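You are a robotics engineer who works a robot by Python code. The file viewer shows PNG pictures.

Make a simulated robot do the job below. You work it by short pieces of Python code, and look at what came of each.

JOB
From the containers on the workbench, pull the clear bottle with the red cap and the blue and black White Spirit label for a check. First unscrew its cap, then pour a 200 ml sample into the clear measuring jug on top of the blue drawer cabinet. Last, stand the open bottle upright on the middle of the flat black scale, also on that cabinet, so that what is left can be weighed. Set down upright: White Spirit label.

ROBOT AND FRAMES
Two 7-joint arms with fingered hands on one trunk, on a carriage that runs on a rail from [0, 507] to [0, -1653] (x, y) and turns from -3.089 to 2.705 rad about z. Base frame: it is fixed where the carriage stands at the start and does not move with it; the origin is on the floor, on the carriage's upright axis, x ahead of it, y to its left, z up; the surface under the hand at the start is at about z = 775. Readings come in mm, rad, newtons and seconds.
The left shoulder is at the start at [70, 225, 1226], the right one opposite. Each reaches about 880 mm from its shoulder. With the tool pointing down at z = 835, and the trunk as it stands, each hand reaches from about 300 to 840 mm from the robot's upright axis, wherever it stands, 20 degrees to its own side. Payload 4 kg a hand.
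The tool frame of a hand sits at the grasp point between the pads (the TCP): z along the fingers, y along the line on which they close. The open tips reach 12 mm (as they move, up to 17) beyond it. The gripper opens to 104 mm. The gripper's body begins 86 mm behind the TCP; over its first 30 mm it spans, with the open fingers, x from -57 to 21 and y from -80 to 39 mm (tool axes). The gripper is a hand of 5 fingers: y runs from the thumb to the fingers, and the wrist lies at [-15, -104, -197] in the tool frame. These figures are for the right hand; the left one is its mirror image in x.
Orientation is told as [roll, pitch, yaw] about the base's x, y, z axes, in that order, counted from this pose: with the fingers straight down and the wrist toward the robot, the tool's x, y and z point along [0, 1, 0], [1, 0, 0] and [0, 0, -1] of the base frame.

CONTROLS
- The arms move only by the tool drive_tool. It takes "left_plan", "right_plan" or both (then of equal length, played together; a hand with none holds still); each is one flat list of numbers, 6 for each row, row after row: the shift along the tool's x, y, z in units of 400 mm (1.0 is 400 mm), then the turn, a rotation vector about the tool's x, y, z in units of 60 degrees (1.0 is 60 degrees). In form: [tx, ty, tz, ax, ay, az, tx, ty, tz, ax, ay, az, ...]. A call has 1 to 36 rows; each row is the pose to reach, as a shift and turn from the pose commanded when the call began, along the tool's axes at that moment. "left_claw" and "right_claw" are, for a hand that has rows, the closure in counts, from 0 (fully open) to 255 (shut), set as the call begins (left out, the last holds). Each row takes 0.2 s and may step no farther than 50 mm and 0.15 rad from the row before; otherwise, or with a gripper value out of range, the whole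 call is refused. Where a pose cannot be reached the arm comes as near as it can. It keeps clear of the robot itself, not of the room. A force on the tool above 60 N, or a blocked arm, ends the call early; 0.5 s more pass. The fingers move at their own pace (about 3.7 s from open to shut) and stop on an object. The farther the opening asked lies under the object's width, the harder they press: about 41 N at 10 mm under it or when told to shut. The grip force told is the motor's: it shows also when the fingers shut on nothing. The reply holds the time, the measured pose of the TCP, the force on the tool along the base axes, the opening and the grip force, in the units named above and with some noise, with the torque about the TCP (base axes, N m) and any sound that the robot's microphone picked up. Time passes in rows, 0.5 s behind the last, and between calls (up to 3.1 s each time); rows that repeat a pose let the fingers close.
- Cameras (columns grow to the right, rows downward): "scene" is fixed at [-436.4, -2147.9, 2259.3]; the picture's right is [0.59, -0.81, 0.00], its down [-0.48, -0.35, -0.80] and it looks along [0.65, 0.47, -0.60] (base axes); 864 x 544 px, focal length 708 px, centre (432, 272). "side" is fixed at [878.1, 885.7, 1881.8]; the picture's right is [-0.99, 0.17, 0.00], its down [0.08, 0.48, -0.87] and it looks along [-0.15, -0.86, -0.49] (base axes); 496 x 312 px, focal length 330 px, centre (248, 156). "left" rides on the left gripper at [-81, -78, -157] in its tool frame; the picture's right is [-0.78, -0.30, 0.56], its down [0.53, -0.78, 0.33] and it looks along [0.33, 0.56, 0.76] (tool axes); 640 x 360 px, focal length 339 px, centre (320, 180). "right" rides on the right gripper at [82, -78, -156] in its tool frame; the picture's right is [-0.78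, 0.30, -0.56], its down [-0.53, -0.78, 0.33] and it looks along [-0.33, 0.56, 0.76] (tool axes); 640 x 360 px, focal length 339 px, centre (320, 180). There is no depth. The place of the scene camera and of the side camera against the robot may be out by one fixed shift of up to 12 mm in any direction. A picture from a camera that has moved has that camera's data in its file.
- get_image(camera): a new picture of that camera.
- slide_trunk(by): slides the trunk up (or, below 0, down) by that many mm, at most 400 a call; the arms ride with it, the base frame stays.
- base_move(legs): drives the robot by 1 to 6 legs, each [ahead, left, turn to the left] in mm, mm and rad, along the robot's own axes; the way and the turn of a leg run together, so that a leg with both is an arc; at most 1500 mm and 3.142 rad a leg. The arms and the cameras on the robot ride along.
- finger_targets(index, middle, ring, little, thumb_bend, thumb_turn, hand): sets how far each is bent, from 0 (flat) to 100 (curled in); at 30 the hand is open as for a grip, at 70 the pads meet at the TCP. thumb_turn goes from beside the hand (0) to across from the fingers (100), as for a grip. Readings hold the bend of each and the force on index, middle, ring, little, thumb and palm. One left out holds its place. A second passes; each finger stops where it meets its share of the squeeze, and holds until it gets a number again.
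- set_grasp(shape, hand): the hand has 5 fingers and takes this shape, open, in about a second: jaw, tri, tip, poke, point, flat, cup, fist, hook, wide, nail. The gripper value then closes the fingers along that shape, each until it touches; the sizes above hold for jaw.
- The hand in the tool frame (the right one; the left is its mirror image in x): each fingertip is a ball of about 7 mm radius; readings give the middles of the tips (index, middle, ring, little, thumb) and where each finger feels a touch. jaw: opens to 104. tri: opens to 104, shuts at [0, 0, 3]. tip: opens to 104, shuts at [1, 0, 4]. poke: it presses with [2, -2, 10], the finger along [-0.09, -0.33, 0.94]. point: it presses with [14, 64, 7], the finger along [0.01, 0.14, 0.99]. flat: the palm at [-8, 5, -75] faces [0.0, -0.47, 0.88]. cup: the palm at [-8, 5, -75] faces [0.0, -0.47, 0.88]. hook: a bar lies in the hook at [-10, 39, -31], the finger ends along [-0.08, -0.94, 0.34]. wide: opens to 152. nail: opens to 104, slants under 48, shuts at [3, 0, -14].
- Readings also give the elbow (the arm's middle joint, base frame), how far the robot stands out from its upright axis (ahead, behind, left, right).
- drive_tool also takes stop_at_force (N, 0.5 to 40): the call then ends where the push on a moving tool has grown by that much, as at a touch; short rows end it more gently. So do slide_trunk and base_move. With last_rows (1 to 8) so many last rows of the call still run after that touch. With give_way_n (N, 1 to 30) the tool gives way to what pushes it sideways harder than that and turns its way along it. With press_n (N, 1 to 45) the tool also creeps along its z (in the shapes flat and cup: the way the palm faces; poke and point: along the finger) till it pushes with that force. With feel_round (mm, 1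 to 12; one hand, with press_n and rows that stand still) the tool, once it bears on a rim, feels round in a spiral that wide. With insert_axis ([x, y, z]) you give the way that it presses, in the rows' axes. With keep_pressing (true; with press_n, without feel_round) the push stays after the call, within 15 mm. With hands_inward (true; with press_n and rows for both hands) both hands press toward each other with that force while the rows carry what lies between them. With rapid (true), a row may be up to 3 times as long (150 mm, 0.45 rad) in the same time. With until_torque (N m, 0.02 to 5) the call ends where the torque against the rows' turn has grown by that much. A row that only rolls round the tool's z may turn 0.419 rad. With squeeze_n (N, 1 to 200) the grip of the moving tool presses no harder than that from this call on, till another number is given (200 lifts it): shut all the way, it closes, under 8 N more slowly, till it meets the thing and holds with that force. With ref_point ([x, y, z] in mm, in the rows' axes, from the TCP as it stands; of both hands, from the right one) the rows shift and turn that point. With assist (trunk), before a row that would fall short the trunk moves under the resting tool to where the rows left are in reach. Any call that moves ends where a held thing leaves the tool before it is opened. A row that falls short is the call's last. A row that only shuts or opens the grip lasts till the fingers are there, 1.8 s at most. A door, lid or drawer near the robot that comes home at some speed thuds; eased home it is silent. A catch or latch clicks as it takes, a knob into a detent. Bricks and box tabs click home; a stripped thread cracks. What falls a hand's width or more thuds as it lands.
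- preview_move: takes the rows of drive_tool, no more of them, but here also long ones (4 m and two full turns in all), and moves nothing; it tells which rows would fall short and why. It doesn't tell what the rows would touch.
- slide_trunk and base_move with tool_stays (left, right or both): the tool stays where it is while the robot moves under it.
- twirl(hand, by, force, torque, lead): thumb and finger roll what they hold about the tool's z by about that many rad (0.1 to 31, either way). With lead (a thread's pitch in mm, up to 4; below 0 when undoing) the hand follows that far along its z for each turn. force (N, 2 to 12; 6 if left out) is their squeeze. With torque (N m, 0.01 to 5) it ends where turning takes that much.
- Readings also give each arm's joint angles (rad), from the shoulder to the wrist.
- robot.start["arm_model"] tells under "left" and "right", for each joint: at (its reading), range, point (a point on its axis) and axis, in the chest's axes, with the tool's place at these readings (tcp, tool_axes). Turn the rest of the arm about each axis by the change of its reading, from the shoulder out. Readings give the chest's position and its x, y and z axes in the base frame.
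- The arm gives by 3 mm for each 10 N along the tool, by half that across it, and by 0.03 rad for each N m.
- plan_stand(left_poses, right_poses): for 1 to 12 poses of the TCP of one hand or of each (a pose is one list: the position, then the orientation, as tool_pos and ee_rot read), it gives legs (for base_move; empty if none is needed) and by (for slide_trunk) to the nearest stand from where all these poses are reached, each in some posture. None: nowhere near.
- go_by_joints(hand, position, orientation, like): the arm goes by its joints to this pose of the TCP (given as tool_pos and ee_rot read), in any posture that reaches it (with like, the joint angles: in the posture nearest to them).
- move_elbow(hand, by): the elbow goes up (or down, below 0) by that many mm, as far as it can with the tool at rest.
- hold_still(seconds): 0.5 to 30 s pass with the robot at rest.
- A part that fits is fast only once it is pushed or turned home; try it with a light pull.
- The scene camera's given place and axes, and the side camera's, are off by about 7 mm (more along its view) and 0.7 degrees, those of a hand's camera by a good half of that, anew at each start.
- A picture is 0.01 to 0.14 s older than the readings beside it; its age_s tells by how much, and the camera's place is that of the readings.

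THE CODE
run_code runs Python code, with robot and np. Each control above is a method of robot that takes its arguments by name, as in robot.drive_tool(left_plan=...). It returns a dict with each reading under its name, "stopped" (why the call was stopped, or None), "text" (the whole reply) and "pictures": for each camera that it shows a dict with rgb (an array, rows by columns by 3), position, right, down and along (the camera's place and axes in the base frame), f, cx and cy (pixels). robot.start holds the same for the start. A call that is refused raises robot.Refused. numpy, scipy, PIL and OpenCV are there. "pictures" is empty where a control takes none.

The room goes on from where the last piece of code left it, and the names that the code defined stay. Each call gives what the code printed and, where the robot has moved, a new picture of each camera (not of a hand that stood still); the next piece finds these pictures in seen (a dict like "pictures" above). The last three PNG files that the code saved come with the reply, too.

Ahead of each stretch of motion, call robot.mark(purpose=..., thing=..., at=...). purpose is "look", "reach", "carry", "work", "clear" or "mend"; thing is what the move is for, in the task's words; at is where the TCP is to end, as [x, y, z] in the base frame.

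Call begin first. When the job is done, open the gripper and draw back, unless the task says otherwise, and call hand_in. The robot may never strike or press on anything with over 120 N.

Request:
begin()

```text
The code runs in /workdir/runs/start0.
time: 0.0
left_tool_pos: [561.6, 229.7, 1220.5]
left_ee_rot: [-0.001, 0.001, 0.0]
left_ft_force: [0.4, -0.1, -0.3]
left_torque: [0.01, -0.02, -0.01]
left_opening: 103.5
left_finger_force: 0.1
left_shape: jaw
left_bend: [30.0, 30.0, 30.0, 30.0, 30.0, 97.0]
left_finger forces: [0.0, 0.1, 0.1, 0.0, 0.1, 0.0]
left_fingertips: [[-6.4, 58.1, 3.3], [10.8, 58.6, 3.7], [27.9, 59.9, -0.3], [42.8, 57.3, -18.3], [-0.5, -58.9, 2.3]]
left_joint angles: [1.538, 0.819, -0.915, 1.841, 1.166, -1.794, 0.826]
left_elbow: [315.4, 461.2, 1229.9]
right_tool_pos: [502.1, -139.9, 1192.6]
right_ee_rot: [0.001, 0.0, -0.002]
right_ft_force: [-0.8, -0.8, 0.4]
right_torque: [0.03, -0.03, -0.01]
right_opening: 103.8
right_finger_force: 0.0
right_shape: jaw
right_bend: [30.0, 30.0, 30.0, 30.0, 30.0, 97.0]
right_finger forces: [0.0, 0.1, 0.0, 0.0, 0.0, 0.1]
right_fingertips: [[5.9, 58.0, 2.6], [-10.6, 59.2, 3.9], [-27.9, 58.9, -0.2], [-42.9, 57.1, -19.5], [-0.1, -57.8, 1.5]]
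right_joint angles: [1.576, 0.7, -1.021, 2.065, -1.957, 1.873, -1.97]
right_elbow: [341.7, -431.9, 1237.3]
trunk travel left (down, up): [-721.0, 219.0]
robot x, y, heading: [2.4, -0.8, 0.002]
stands out: [637.0, 228.0, 727.0, 1873.0]
chest position: [-0.3, -1.2, 1226.9]
chest axes: [[1.0, 0.0, 0.0], [0.0, 1.0, 0.0], [0.0, 0.0, 1.0]]
at 0 s; pictures: scene, right, left, side
```

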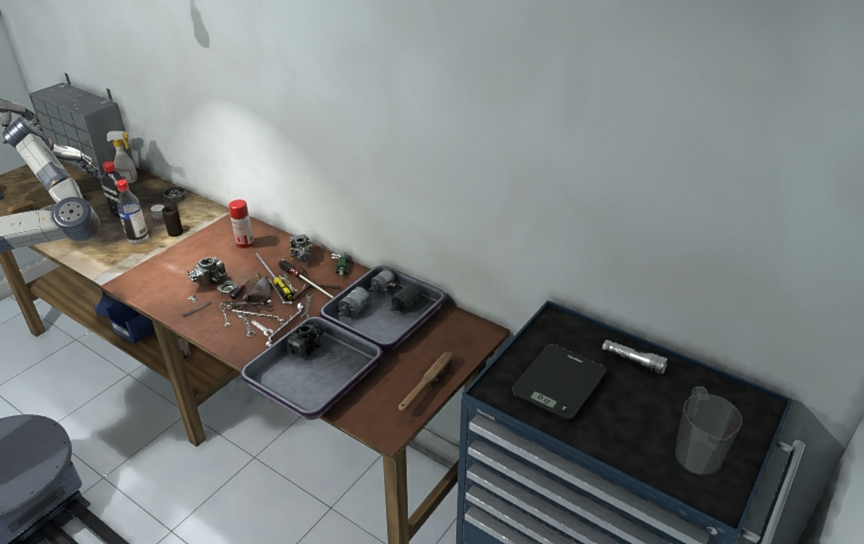

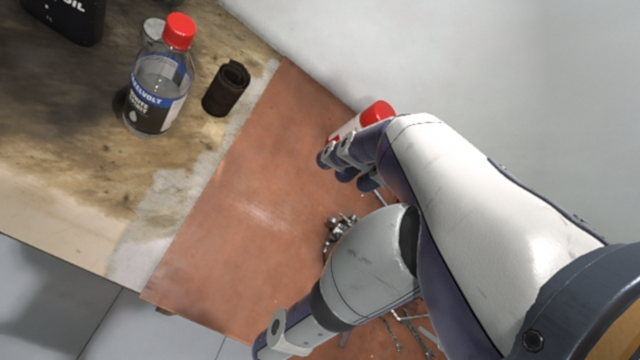

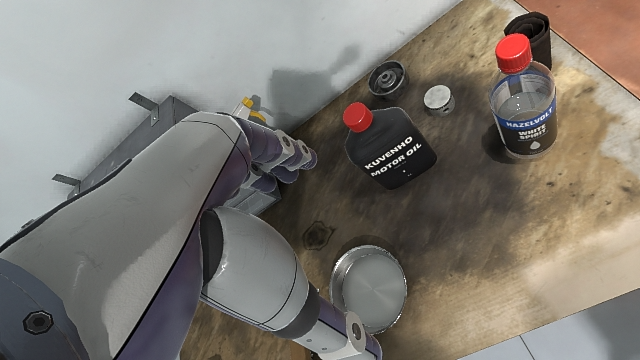

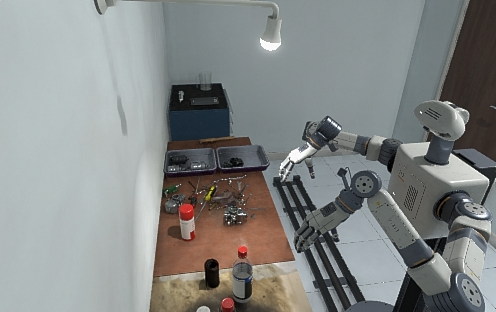

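```python
import numpy as np, json
from PIL import Image
S=robot.start
print(S.keys())
for k,v in S['pictures'].items():
    print(k,{a:(b if a!='rgb' else b.shape) for a,b in v.items()})
print(json.dumps(S['arm_model'],default=lambda o:np.array(o).tolist()))
def crop(p,box,sc,name):
    im=Image.fromarray(p['rgb'].astype(np.uint8)).crop(box)
    im=im.resize((int(im.width*sc),int(im.height*sc)),Image.BICUBIC); im.save(name)
P=S['pictures']
crop(P['scene'],(60,110,260,280),5,'a.png')
crop(P['scene'],(460,280,820,544),3.5,'b.png')
crop(P['left'],(420,0,620,180),5,'c.png')
```

```text
dict_keys(['stopped', 'text', 'time', 'left_tool_pos', 'left_ee_rot', 'left_ft_force', 'left_torque', 'left_opening', 'left_finger_force', 'left_shape', 'left_bend', 'left_finger forces', 'left_fingertips', 'left_joint angles', 'left_elbow', 'right_tool_pos', 'right_ee_rot', 'right_ft_force', 'right_torque', 'right_opening', 'right_finger_force', 'right_shape', 'right_bend', 'right_finger forces', 'right_fingertips', 'right_joint angles', 'right_elbow', 'trunk travel left (down, up)', 'robot x, y, heading', 'stands out', 'chest position', 'chest axes', 'pictures', 'arm_model'])
scene {'position': array([ -436.4, -2147.9,  2259.3]), 'right': array([ 0.5876, -0.8092,  0.    ]), 'down': array([-0.4836, -0.3512, -0.8017]), 'along': array([ 0.6487,  0.4711, -0.5977]), 'f': 708.1, 'cx': 432.0, 'cy': 272.0, 'age_s': 0.084, 'rgb': (544, 864, 3)}
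right {'position': array([ 424.9,  -58.9, 1349.9]), 'right': array([ 0.2982, -0.7758,  0.5561]), 'down': array([-0.776 , -0.5363, -0.3321]), 'along': array([ 0.5559, -0.3324, -0.7618]), 'f': 339.2, 'cx': 320.0, 'cy': 180.0, 'age_s': 0.049, 'rgb': (360, 640, 3)}
left {'position': array([ 483.4,  148.6, 1376.9]), 'right': array([-0.2944, -0.7762, -0.5576]), 'down': array([-0.7784,  0.5332, -0.3313]), 'along': array([ 0.5545,  0.3365, -0.7611]), 'f': 339.2, 'cx': 320.0, 'cy': 180.0, 'age_s': 0.029, 'rgb': (360, 640, 3)}
side {'position': array([ 878.1,  885.7, 1881.8]), 'right': array([-0.9855,  0.17  ,  0.    ]), 'down': array([ 0.083 ,  0.4812, -0.8727]), 'along': array([-0.1483, -0.86  , -0.4883]), 'f': 329.7, 'cx': 248.0, 'cy': 156.0, 'age_s': 0.079, 'rgb': (312, 496, 3)}
{"left": {"at": [1.53729, 0.81873, -0.91473, 1.8408, 1.16571, -1.79437, 0.82572], "range": [[-1.15192, 2.96706], [-0.40143, 2.56563], [-2.56563, 2.56563], [0.03491, 2.51327], [-2.86234, 2.86234], [-2.00713, 2.00713], [-3.00197, 3.00197]], "point": [[70.0, 155.0, 0.0], [70.0, 225.0, 0.0], [139.6, 299.5, -2.3], [314.1, 462.5, 4.0], [370.9, 400.3, 65.6], [456.8, 244.4, 190.8], [489.9, 244.4, 146.9]], "axis": [[0.0, -1.0, 0.0], [0.0334, 0.0, 0.9994], [-0.6828, -0.7303, 0.0228], [0.4188, -0.4168, -0.8068], [-0.3949, 0.7165, -0.5751], [-0.5866, -0.6784, -0.4424], [-0.602, -0.0002, 0.7985]], "slides": [false, false, false, false, false, false, false], "tcp": [561.3, 229.4, -6.4], "tool_axes": [[-0.0005, 1.0, -0.0001], [1.0, 0.0005, 0.0002], [0.0002, -0.0001, -1.0]]}, "right": {"at": [1.57621, 0.69953, -1.02049, 2.06525, -1.95617, 1.87274, -1.97013], "range": [[-1.15192, 2.96706], [-0.40143, 2.56563], [-2.56563, 2.56563], [0.03491, 2.51327], [-2.86234, 2.86234], [-2.00713, 2.00713], [-3.00197, 3.00197]], "point":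 [[70.0, -155.0, 0.0], [70.0, -225.0, 0.0], [148.0, -290.7, 0.4], [341.0, -430.9, 12.0], [371.7, -345.9, 64.2], [397.3, -154.5, 164.5], [430.4, -154.5, 120.6]], "axis": [[0.0, -1.0, 0.0], [0.0055, 0.0, -1.0], [0.7652, -0.6438, 0.0042], [-0.3414, -0.4001, 0.8505], [0.1175, 0.8796, 0.4609], [-0.7358, 0.3888, -0.5544], [0.6018, 0.0001, -0.7987]], "slides": [false, false, false, false, false, false, false], "tcp": [501.7, -139.5, -32.7], "tool_axes": [[0.0, 1.0, 0.0001], [1.0, 0.0, 0.0], [0.0, 0.0001, -1.0]]}}
at 0 s; pictures: a.png, b.png, c.png
```

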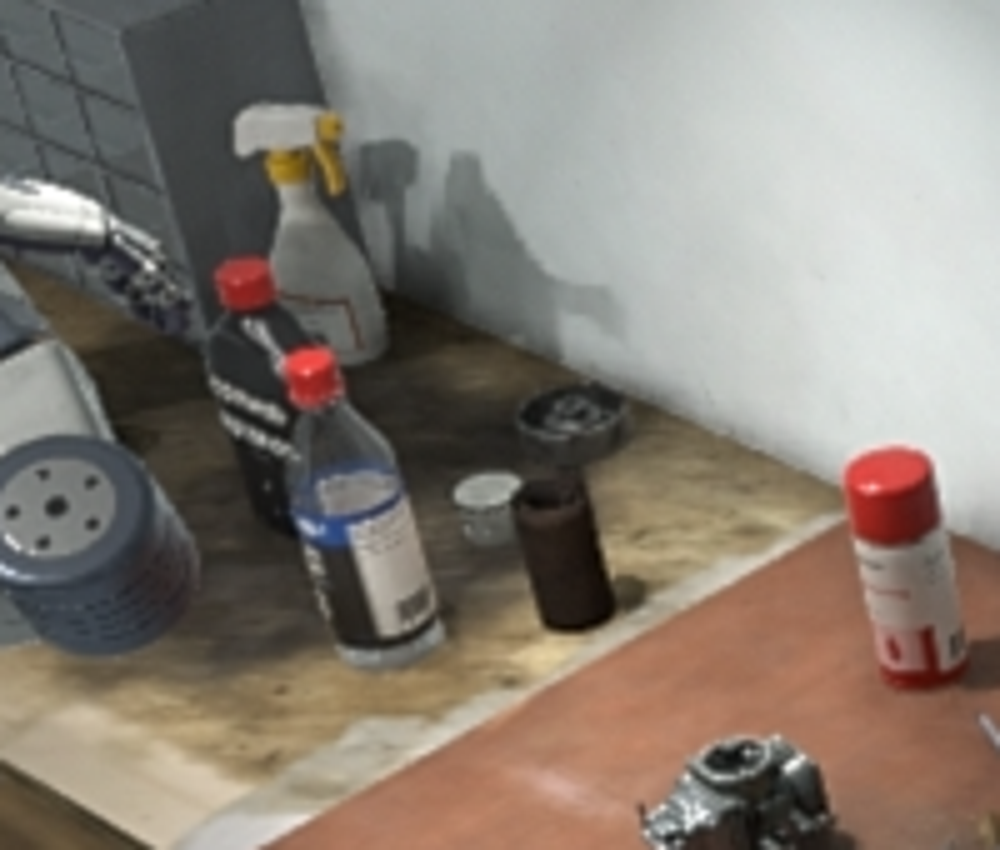

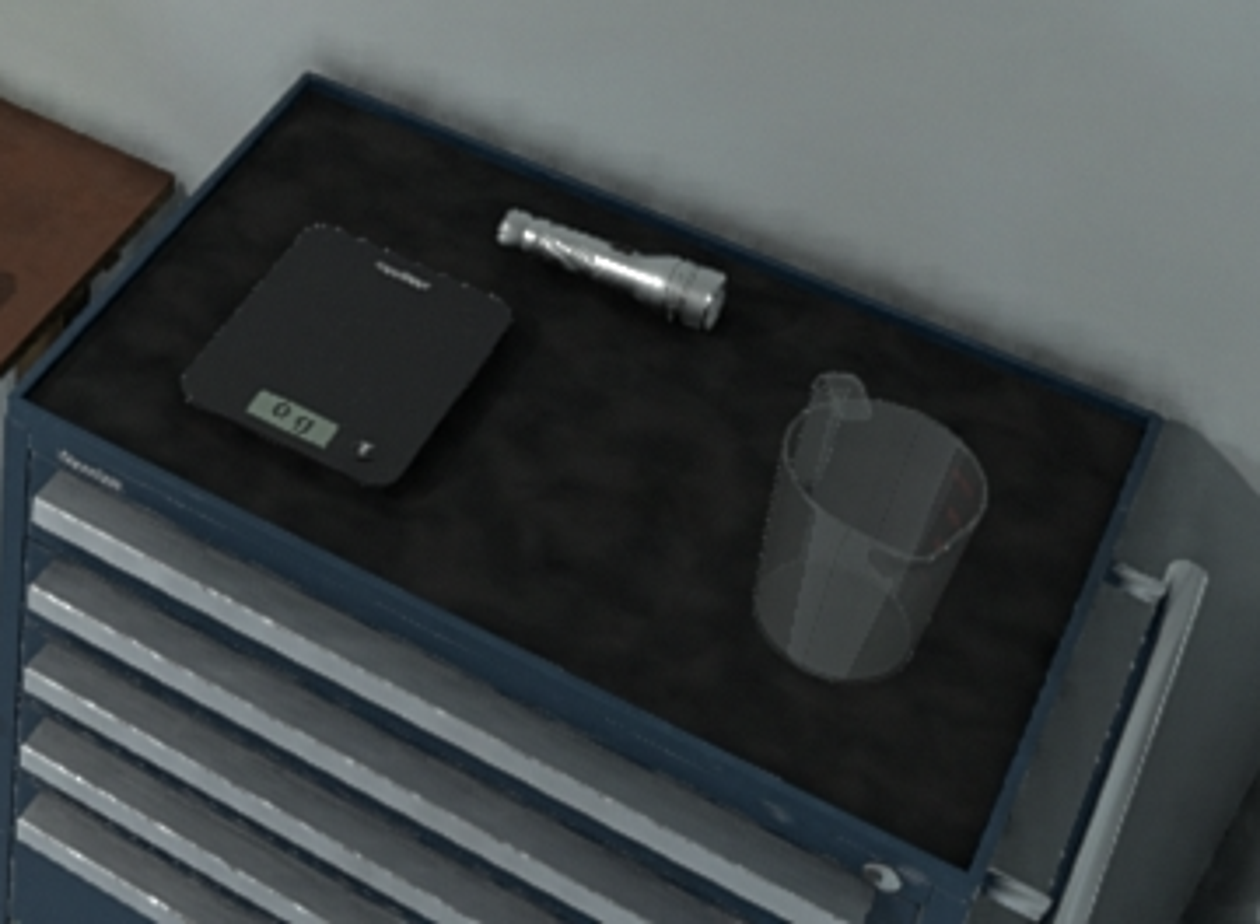

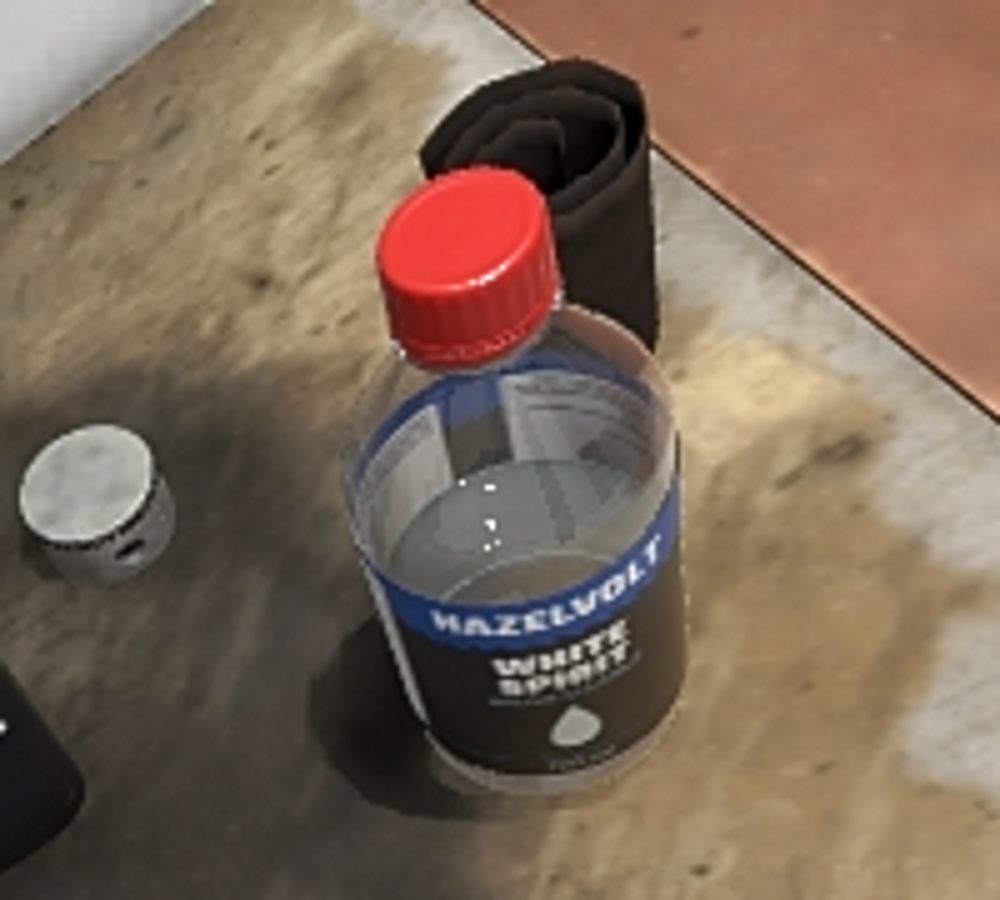

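```python
crop(P['right'],(100,0,280,160),6,'a.png')
crop(P['side'],(180,220,300,312),9,'b.png')
crop(P['side'],(160,60,250,130),12,'c.png')
def ray(p,u,v):
    d=p['along']+p['right']*(u-p['cx'])/p['f']+p['down']*(v-p['cy'])/p['f']
    return np.array(p['position'],float),d/np.linalg.norm(d)
def tri(obs):
    A=np.zeros((3,3));b=np.zeros(3)
    rs=[ray(*o) for o in obs]
    for o,d in rs:
        M=np.eye(3)-np.outer(d,d);A+=M;b+=M@o
    x=np.linalg.solve(A,b)
    return x,[round(float(np.linalg.norm(np.cross(x-o,d))),1) for o,d in rs]
def onz(p,u,v,z):
    o,d=ray(p,u,v);return o+d*(z-o[2])/d[2]
def proj(p,X):
    X=np.atleast_2d(X)-p['position'];z=X@p['along']
    return np.stack([p['cx']+p['f']*(X@p['right'])/z,p['cy']+p['f']*(X@p['down'])/z],1)
print(tri([(P['left'],420+462/5,228/5),(P['right'],181,24),(P['scene'],60+310/5,110+360/5),(P['side'],242.5,249.5)]))
print(tri([(P['left'],420+462/5,228/5),(P['right'],181,24)]))
```

```text
(array([ 733.61762394,   35.68104548, 1018.38044247]), [11.6, 4.5, 31.2, 17.5])
(array([ 740.39225957,   31.9514318 , 1021.29093231]), [3.8, 3.8])
at 0 s; pictures: a.png, b.png, c.png
```

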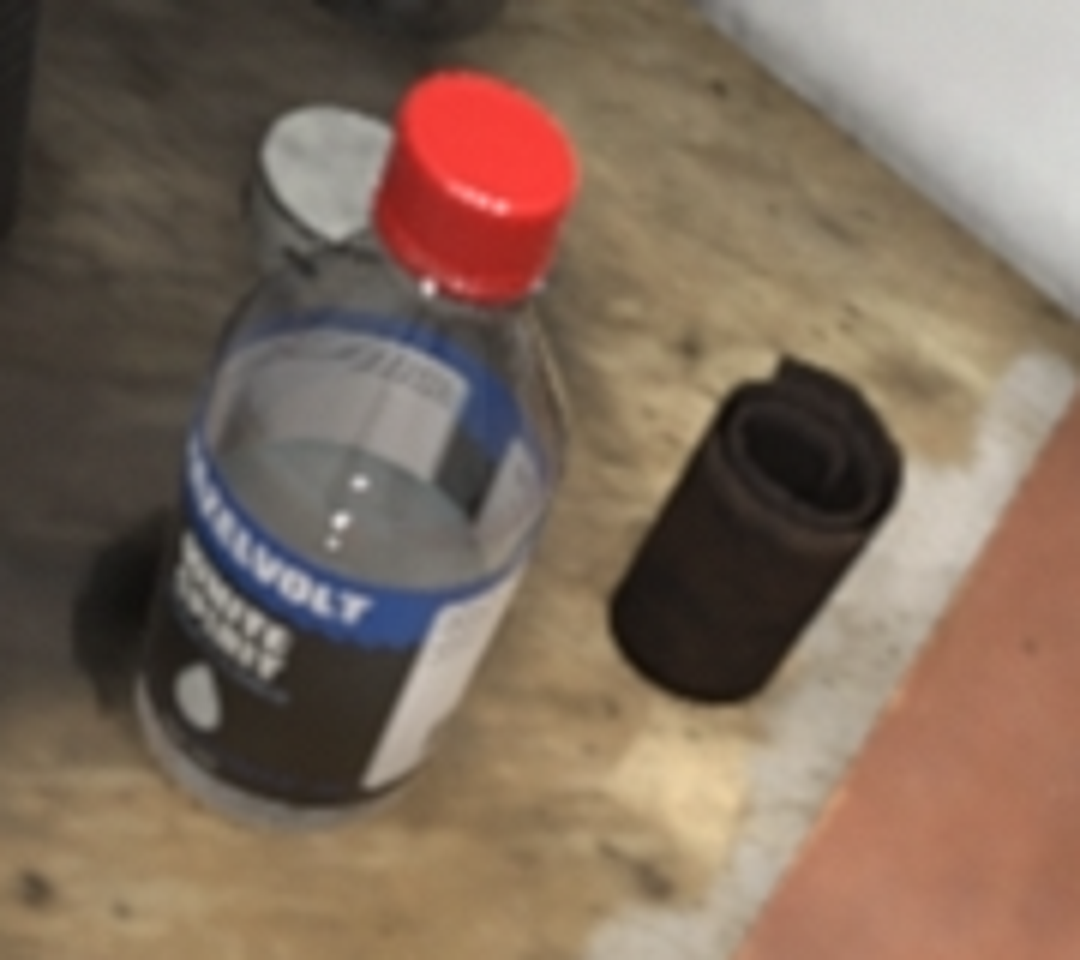

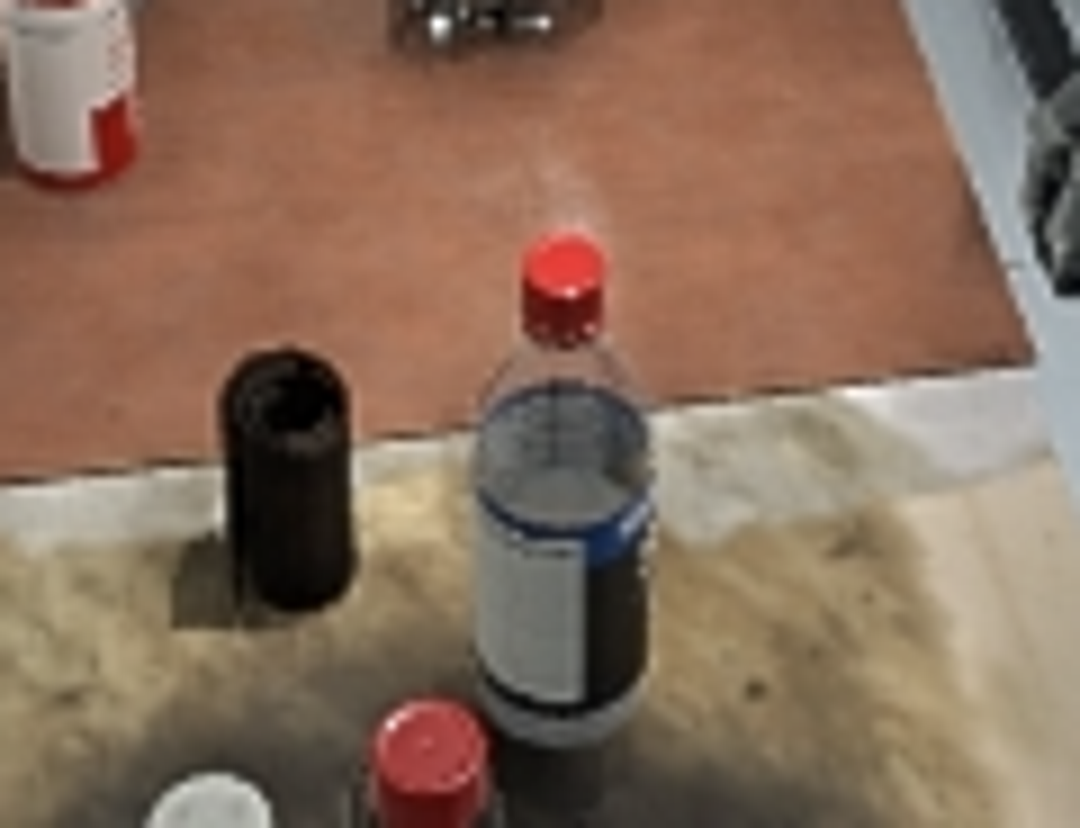

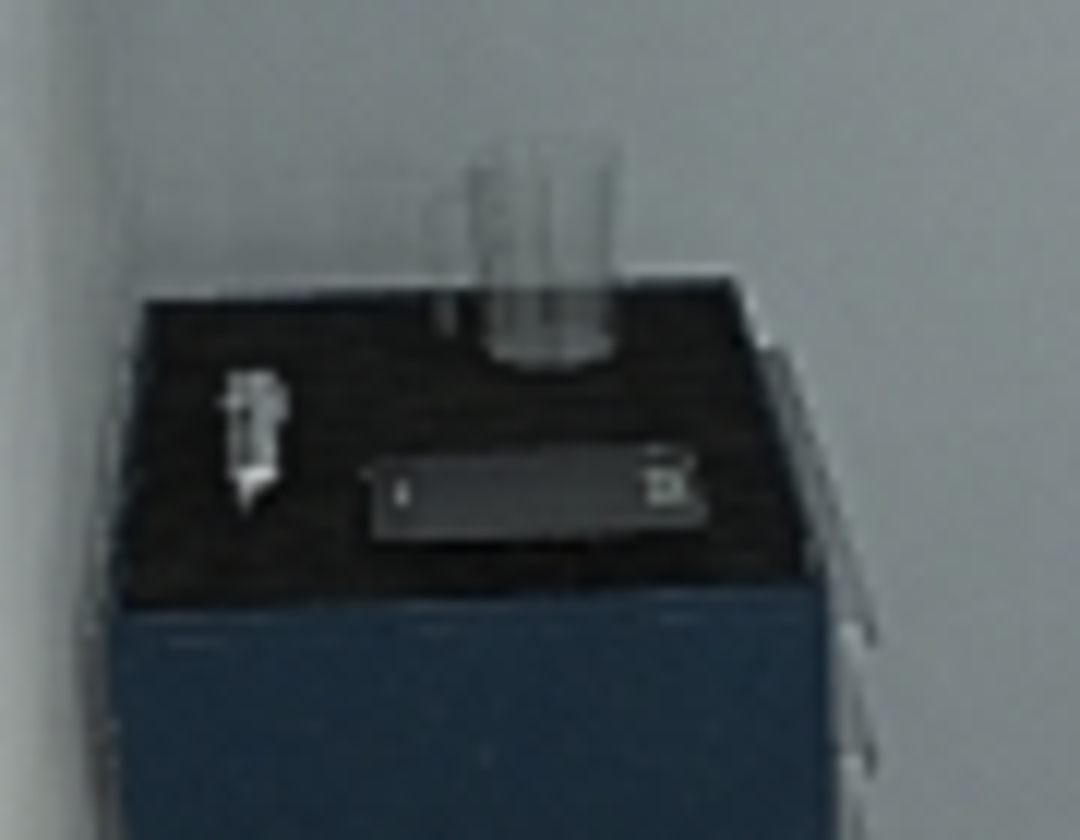

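```python
import time
def avg(cam,n=6):
    ps=[]
    for i in range(n):
        r=robot.get_image(camera=cam); ps.append(r['pictures'][cam])
    p=dict(ps[-1]); p['rgb']=np.mean([q['rgb'].astype(float) for q in ps],0)
    for k in ('position','right','down','along'): p[k]=np.mean([q[k] for q in ps],0)
    return p,r
t=time.time()
A0={}
for c in ('scene','side','left','right'):
    A0[c],r=avg(c,4)
print(r['text'],time.time()-t)
from PIL import ImageDraw
def gcrop(p,box,sc,name,pts=None,step=10,gain=1.0,gamma=1.0,lines=None):
    a=np.clip(((p['rgb'].astype(float)/255)**gamma)*255*gain,0,255).astype(np.uint8)
    im=Image.fromarray(a).crop(box)
    im=im.resize((int(im.width*sc),int(im.height*sc)),Image.BICUBIC)
    d=ImageDraw.Draw(im)
    if step:
        for u in range((box[0]//step+1)*step,box[2],step):
            x=(u-box[0])*sc; d.line([x,0,x,8],fill=(255,255,0)); 
            if u%(2*step)==0: d.text((x-8,9),str(u),fill=(255,255,0))
        for v in range((box[1]//step+1)*step,box[3],step):
            y=(v-box[1])*sc; d.line([0,y,8,y],fill=(255,255,0)); 
            if v%(2*step)==0: d.text((10,y-5),str(v),fill=(255,255,0))
    if pts is not None:
        for u,v in pts:
            x=(u-box[0])*sc;y=(v-box[1])*sc; d.ellipse([x-1.2,y-1.2,x+1.2,y+1.2],fill=(0,255,0))
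    im.save(name)
gcrop(A0['scene'],(0,60,330,330),4,'a.png')
gcrop(A0['side'],(130,60,400,312),4.5,'b.png')
gcrop(A0['right'],(0,0,640,360),2,'c.png',step=20)
```

```text
taken 5.047387361526489
at 0 s; pictures: a.png, b.png, c.png
```

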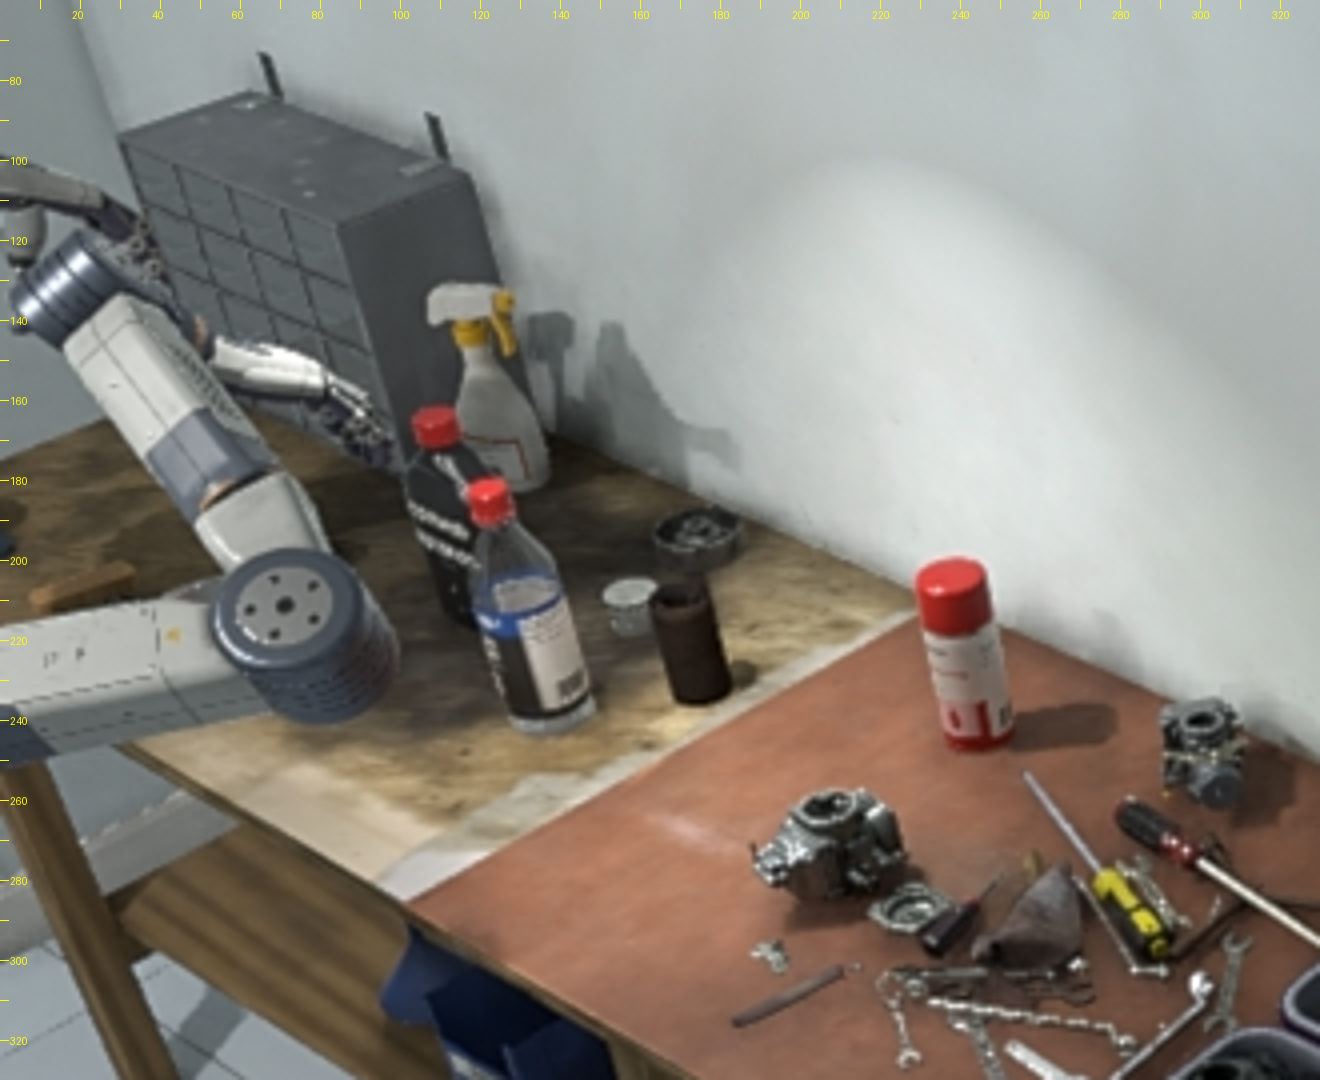

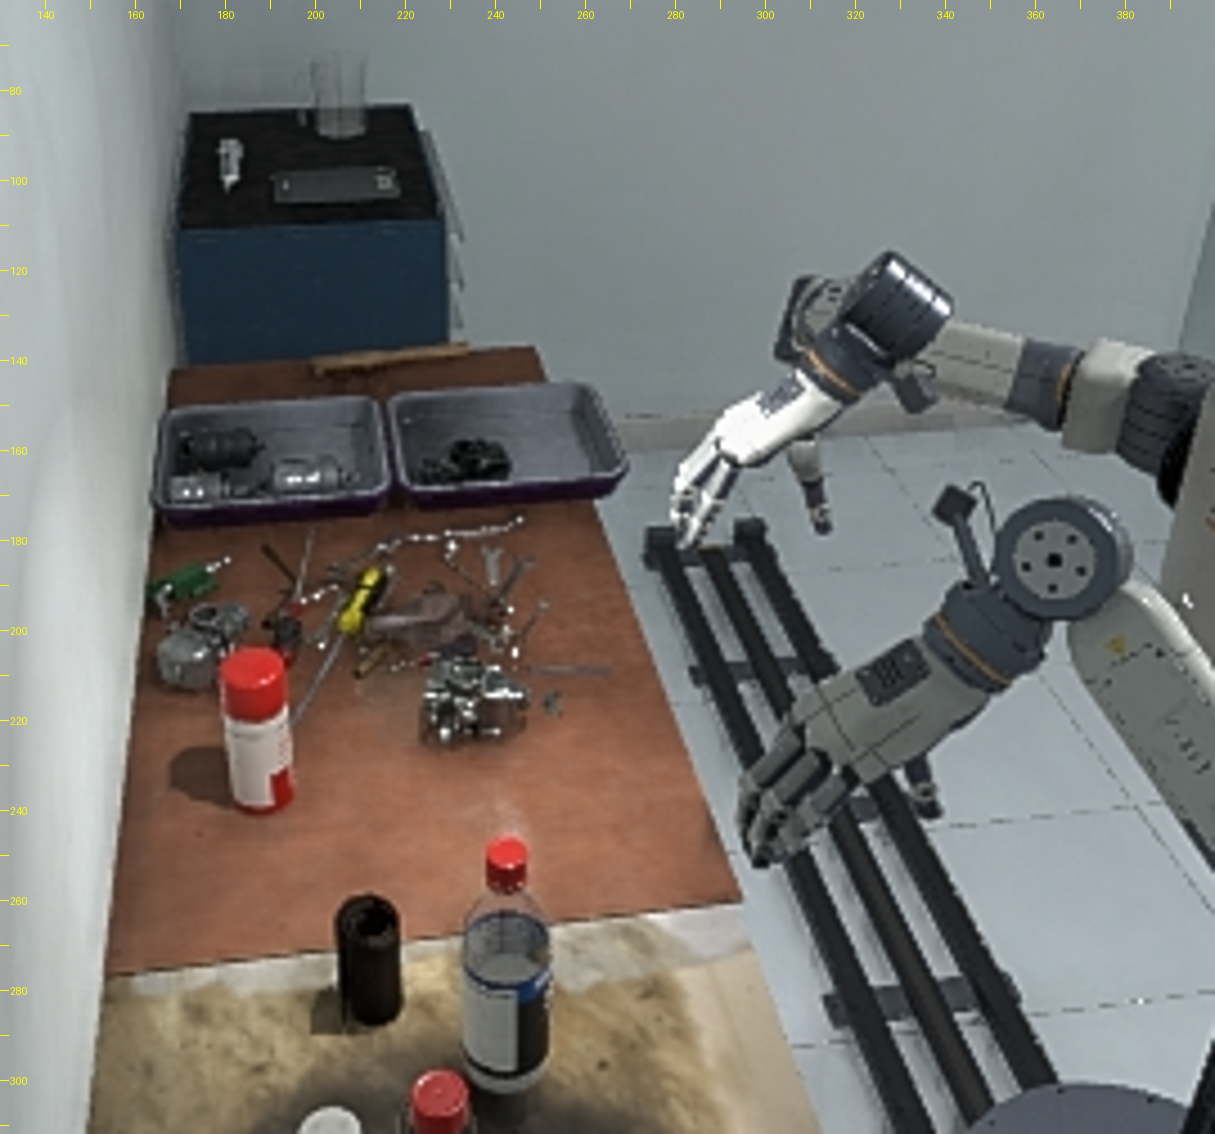

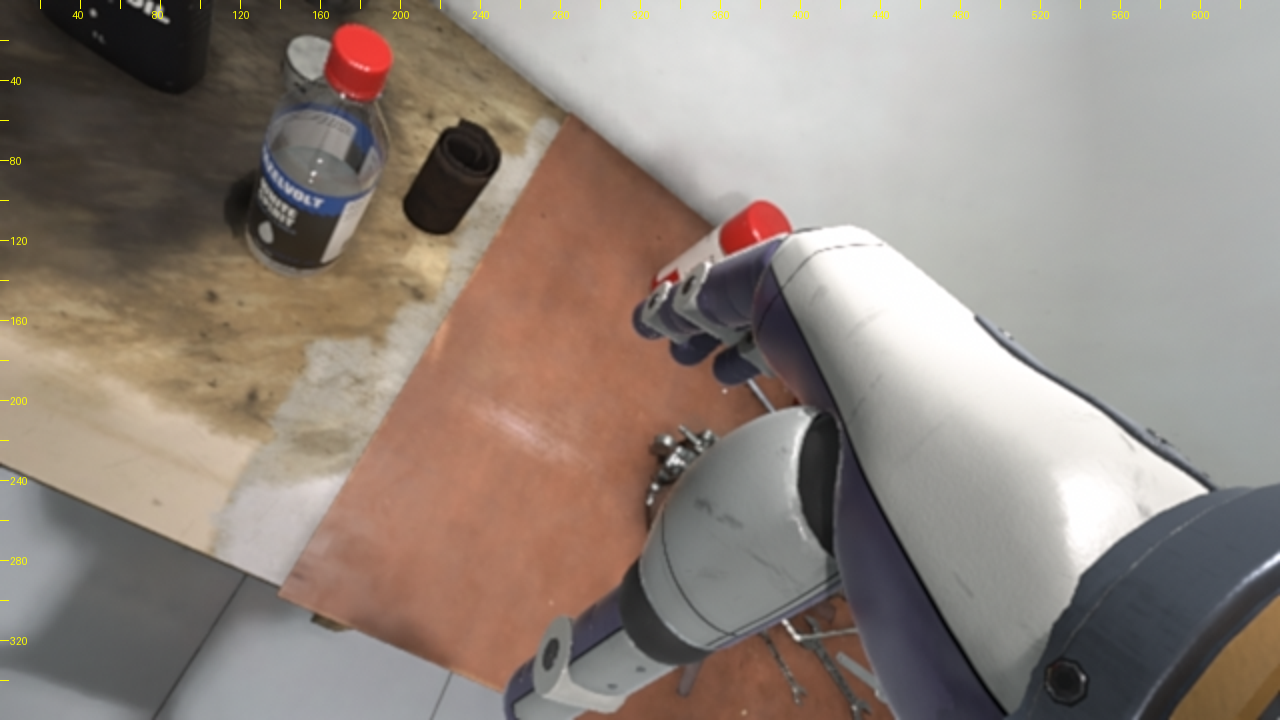

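```python
gcrop(A0['left'],(0,0,640,360),2,'a.png',step=20)
gcrop(A0['scene'],(360,270,820,544),3,'b.png',gamma=0.7)
gcrop(A0['scene'],(660,375,760,485),9,'c.png',gamma=0.7,gain=1.3)
from scipy.spatial.transform import Rotation as Ro
R0=np.array([[0,1,0],[1,0,0],[0,0,-1.]]).T
def rpy2R(e): return Ro.from_euler('xyz',e).as_matrix()@R0
def R2rpy(R): return Ro.from_matrix(R@R0.T).as_euler('xyz')
def pose(r,h): return np.array(r[h+'_tool_pos'],float),rpy2R(r[h+'_ee_rot'])
for h in ('left','right'):
    p,R=pose(S,h); T=np.array(S[h+'_fingertips'])@R.T+p
    print(h,T.round(1)); 
    for c in ('scene','side',h): print(c,proj(A0[c],T).round(1).tolist(), proj(A0[c],np.array(S[h+'_elbow'])).round(1))
```

```text
left [[ 619.7  223.3 1217.1]
 [ 620.2  240.5 1216.7]
 [ 621.5  257.6 1220.7]
 [ 618.9  272.5 1238.7]
 [ 502.7  229.2 1218.3]]
scene [[52.9, 123.7], [50.3, 122.5], [47.5, 120.0], [42.7, 114.3], [18.9, 135.2]] [[-74.9 134. ]]
side [[298.2, 240.8], [299.9, 245.3], [301.5, 248.7], [304.7, 247.7], [338.2, 237.0]] [[455.4 292.7]]
left [[306.2, 159.6], [286.9, 173.4], [264.2, 183.5], [229.8, 189.7], [363.2, 352.2]] [[  15.6 1127.5]]
right [[ 560.1 -134.1 1190. ]
 [ 561.3 -150.6 1188.7]
 [ 560.9 -167.9 1192.8]
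 [ 559.1 -182.9 1212.1]
 [ 444.3 -139.9 1191.1]]
scene [[101.1, 166.8], [104.7, 168.5], [107.5, 169.0], [108.1, 165.0], [68.3, 181.8]] [[ 89.2 213.3]]
side [[284.6, 178.6], [283.1, 176.6], [282.1, 173.4], [281.8, 167.2], [313.0, 174.8]] [[313.8 130.9]]
right [[334.9, 162.4], [352.8, 175.4], [375.3, 187.4], [411.5, 192.5], [277.9, 353.4]] [[738.9 806.5]]
at 0 s; pictures: a.png, b.png, c.png
```

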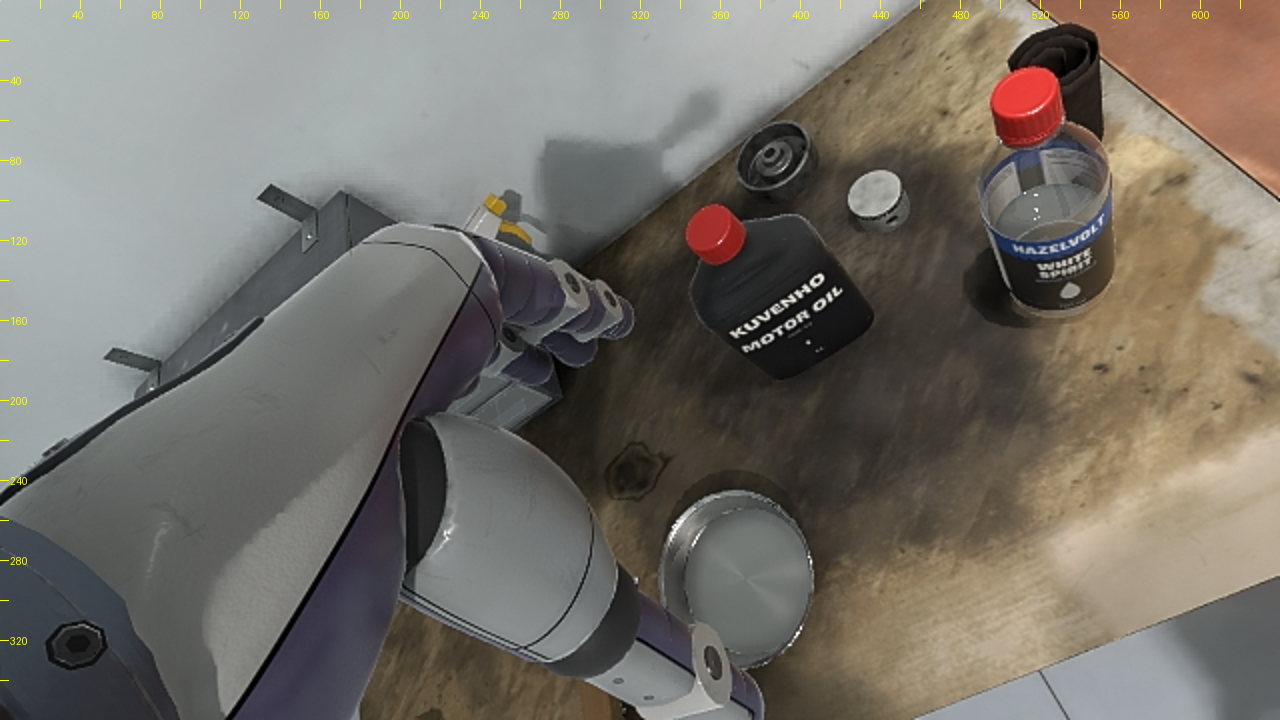

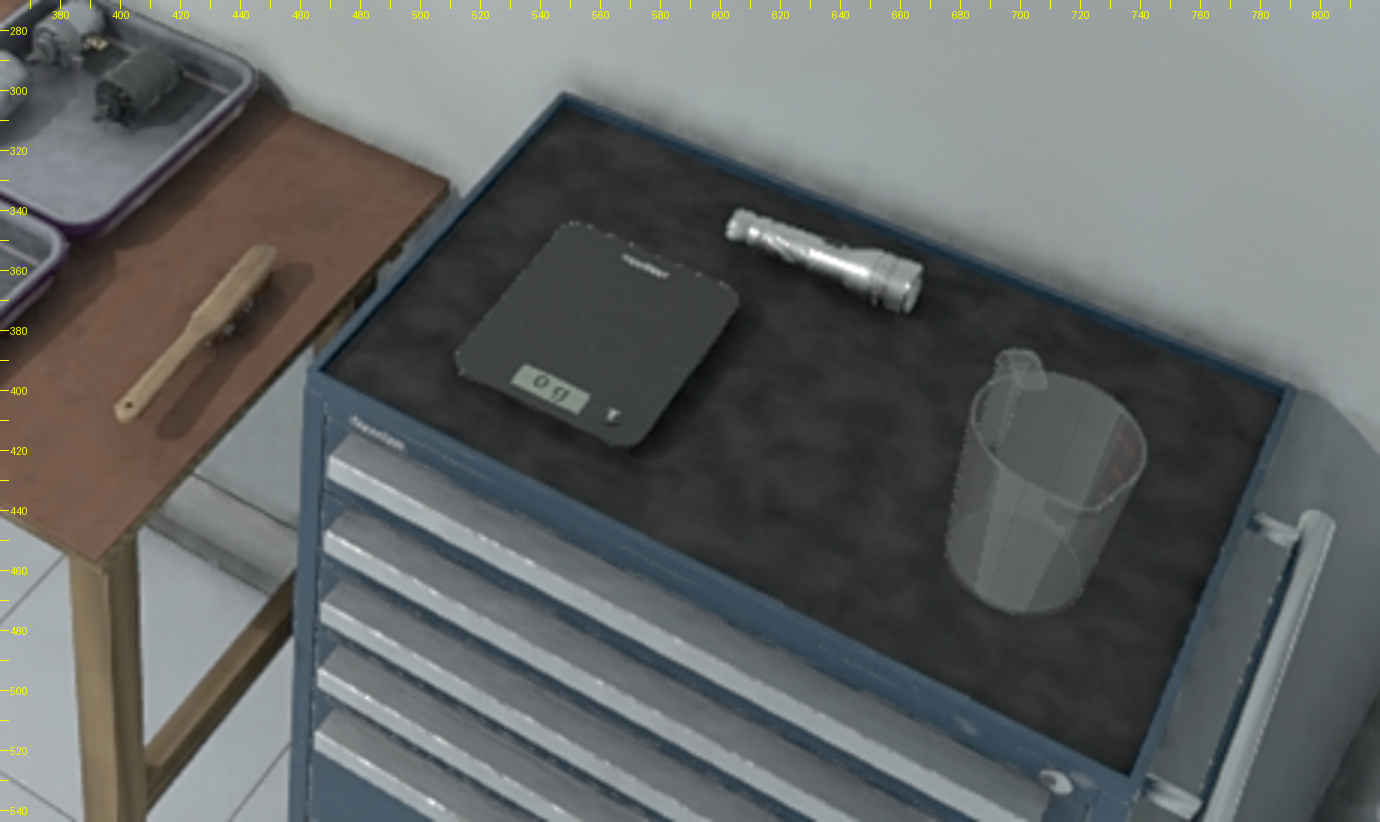

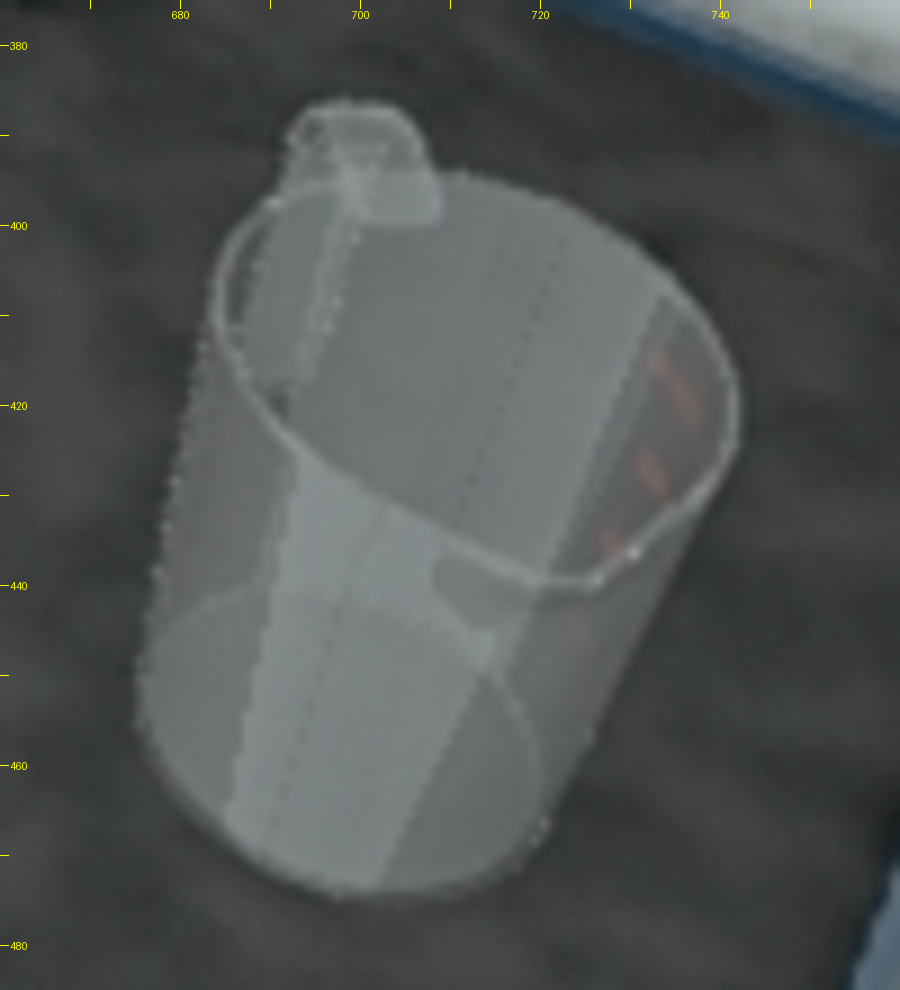

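```python
def tips(r,h):
    p,R=pose(r,h); return np.array(r[h+'_fingertips'])@R.T+p
gcrop(A0['right'],(230,120,440,360),4.5,'a.png',pts=proj(A0['right'],tips(S,'right')),gamma=0.7)
gcrop(A0['left'],(200,120,410,360),4.5,'b.png',pts=proj(A0['left'],tips(S,'left')),gamma=0.7)
gcrop(A0['scene'],(0,90,130,200),8,'c.png',pts=proj(A0['scene'],np.vstack([tips(S,'left'),tips(S,'right')])),gamma=0.6)
```

```text
at 0 s; pictures: a.png, b.png, c.png
```

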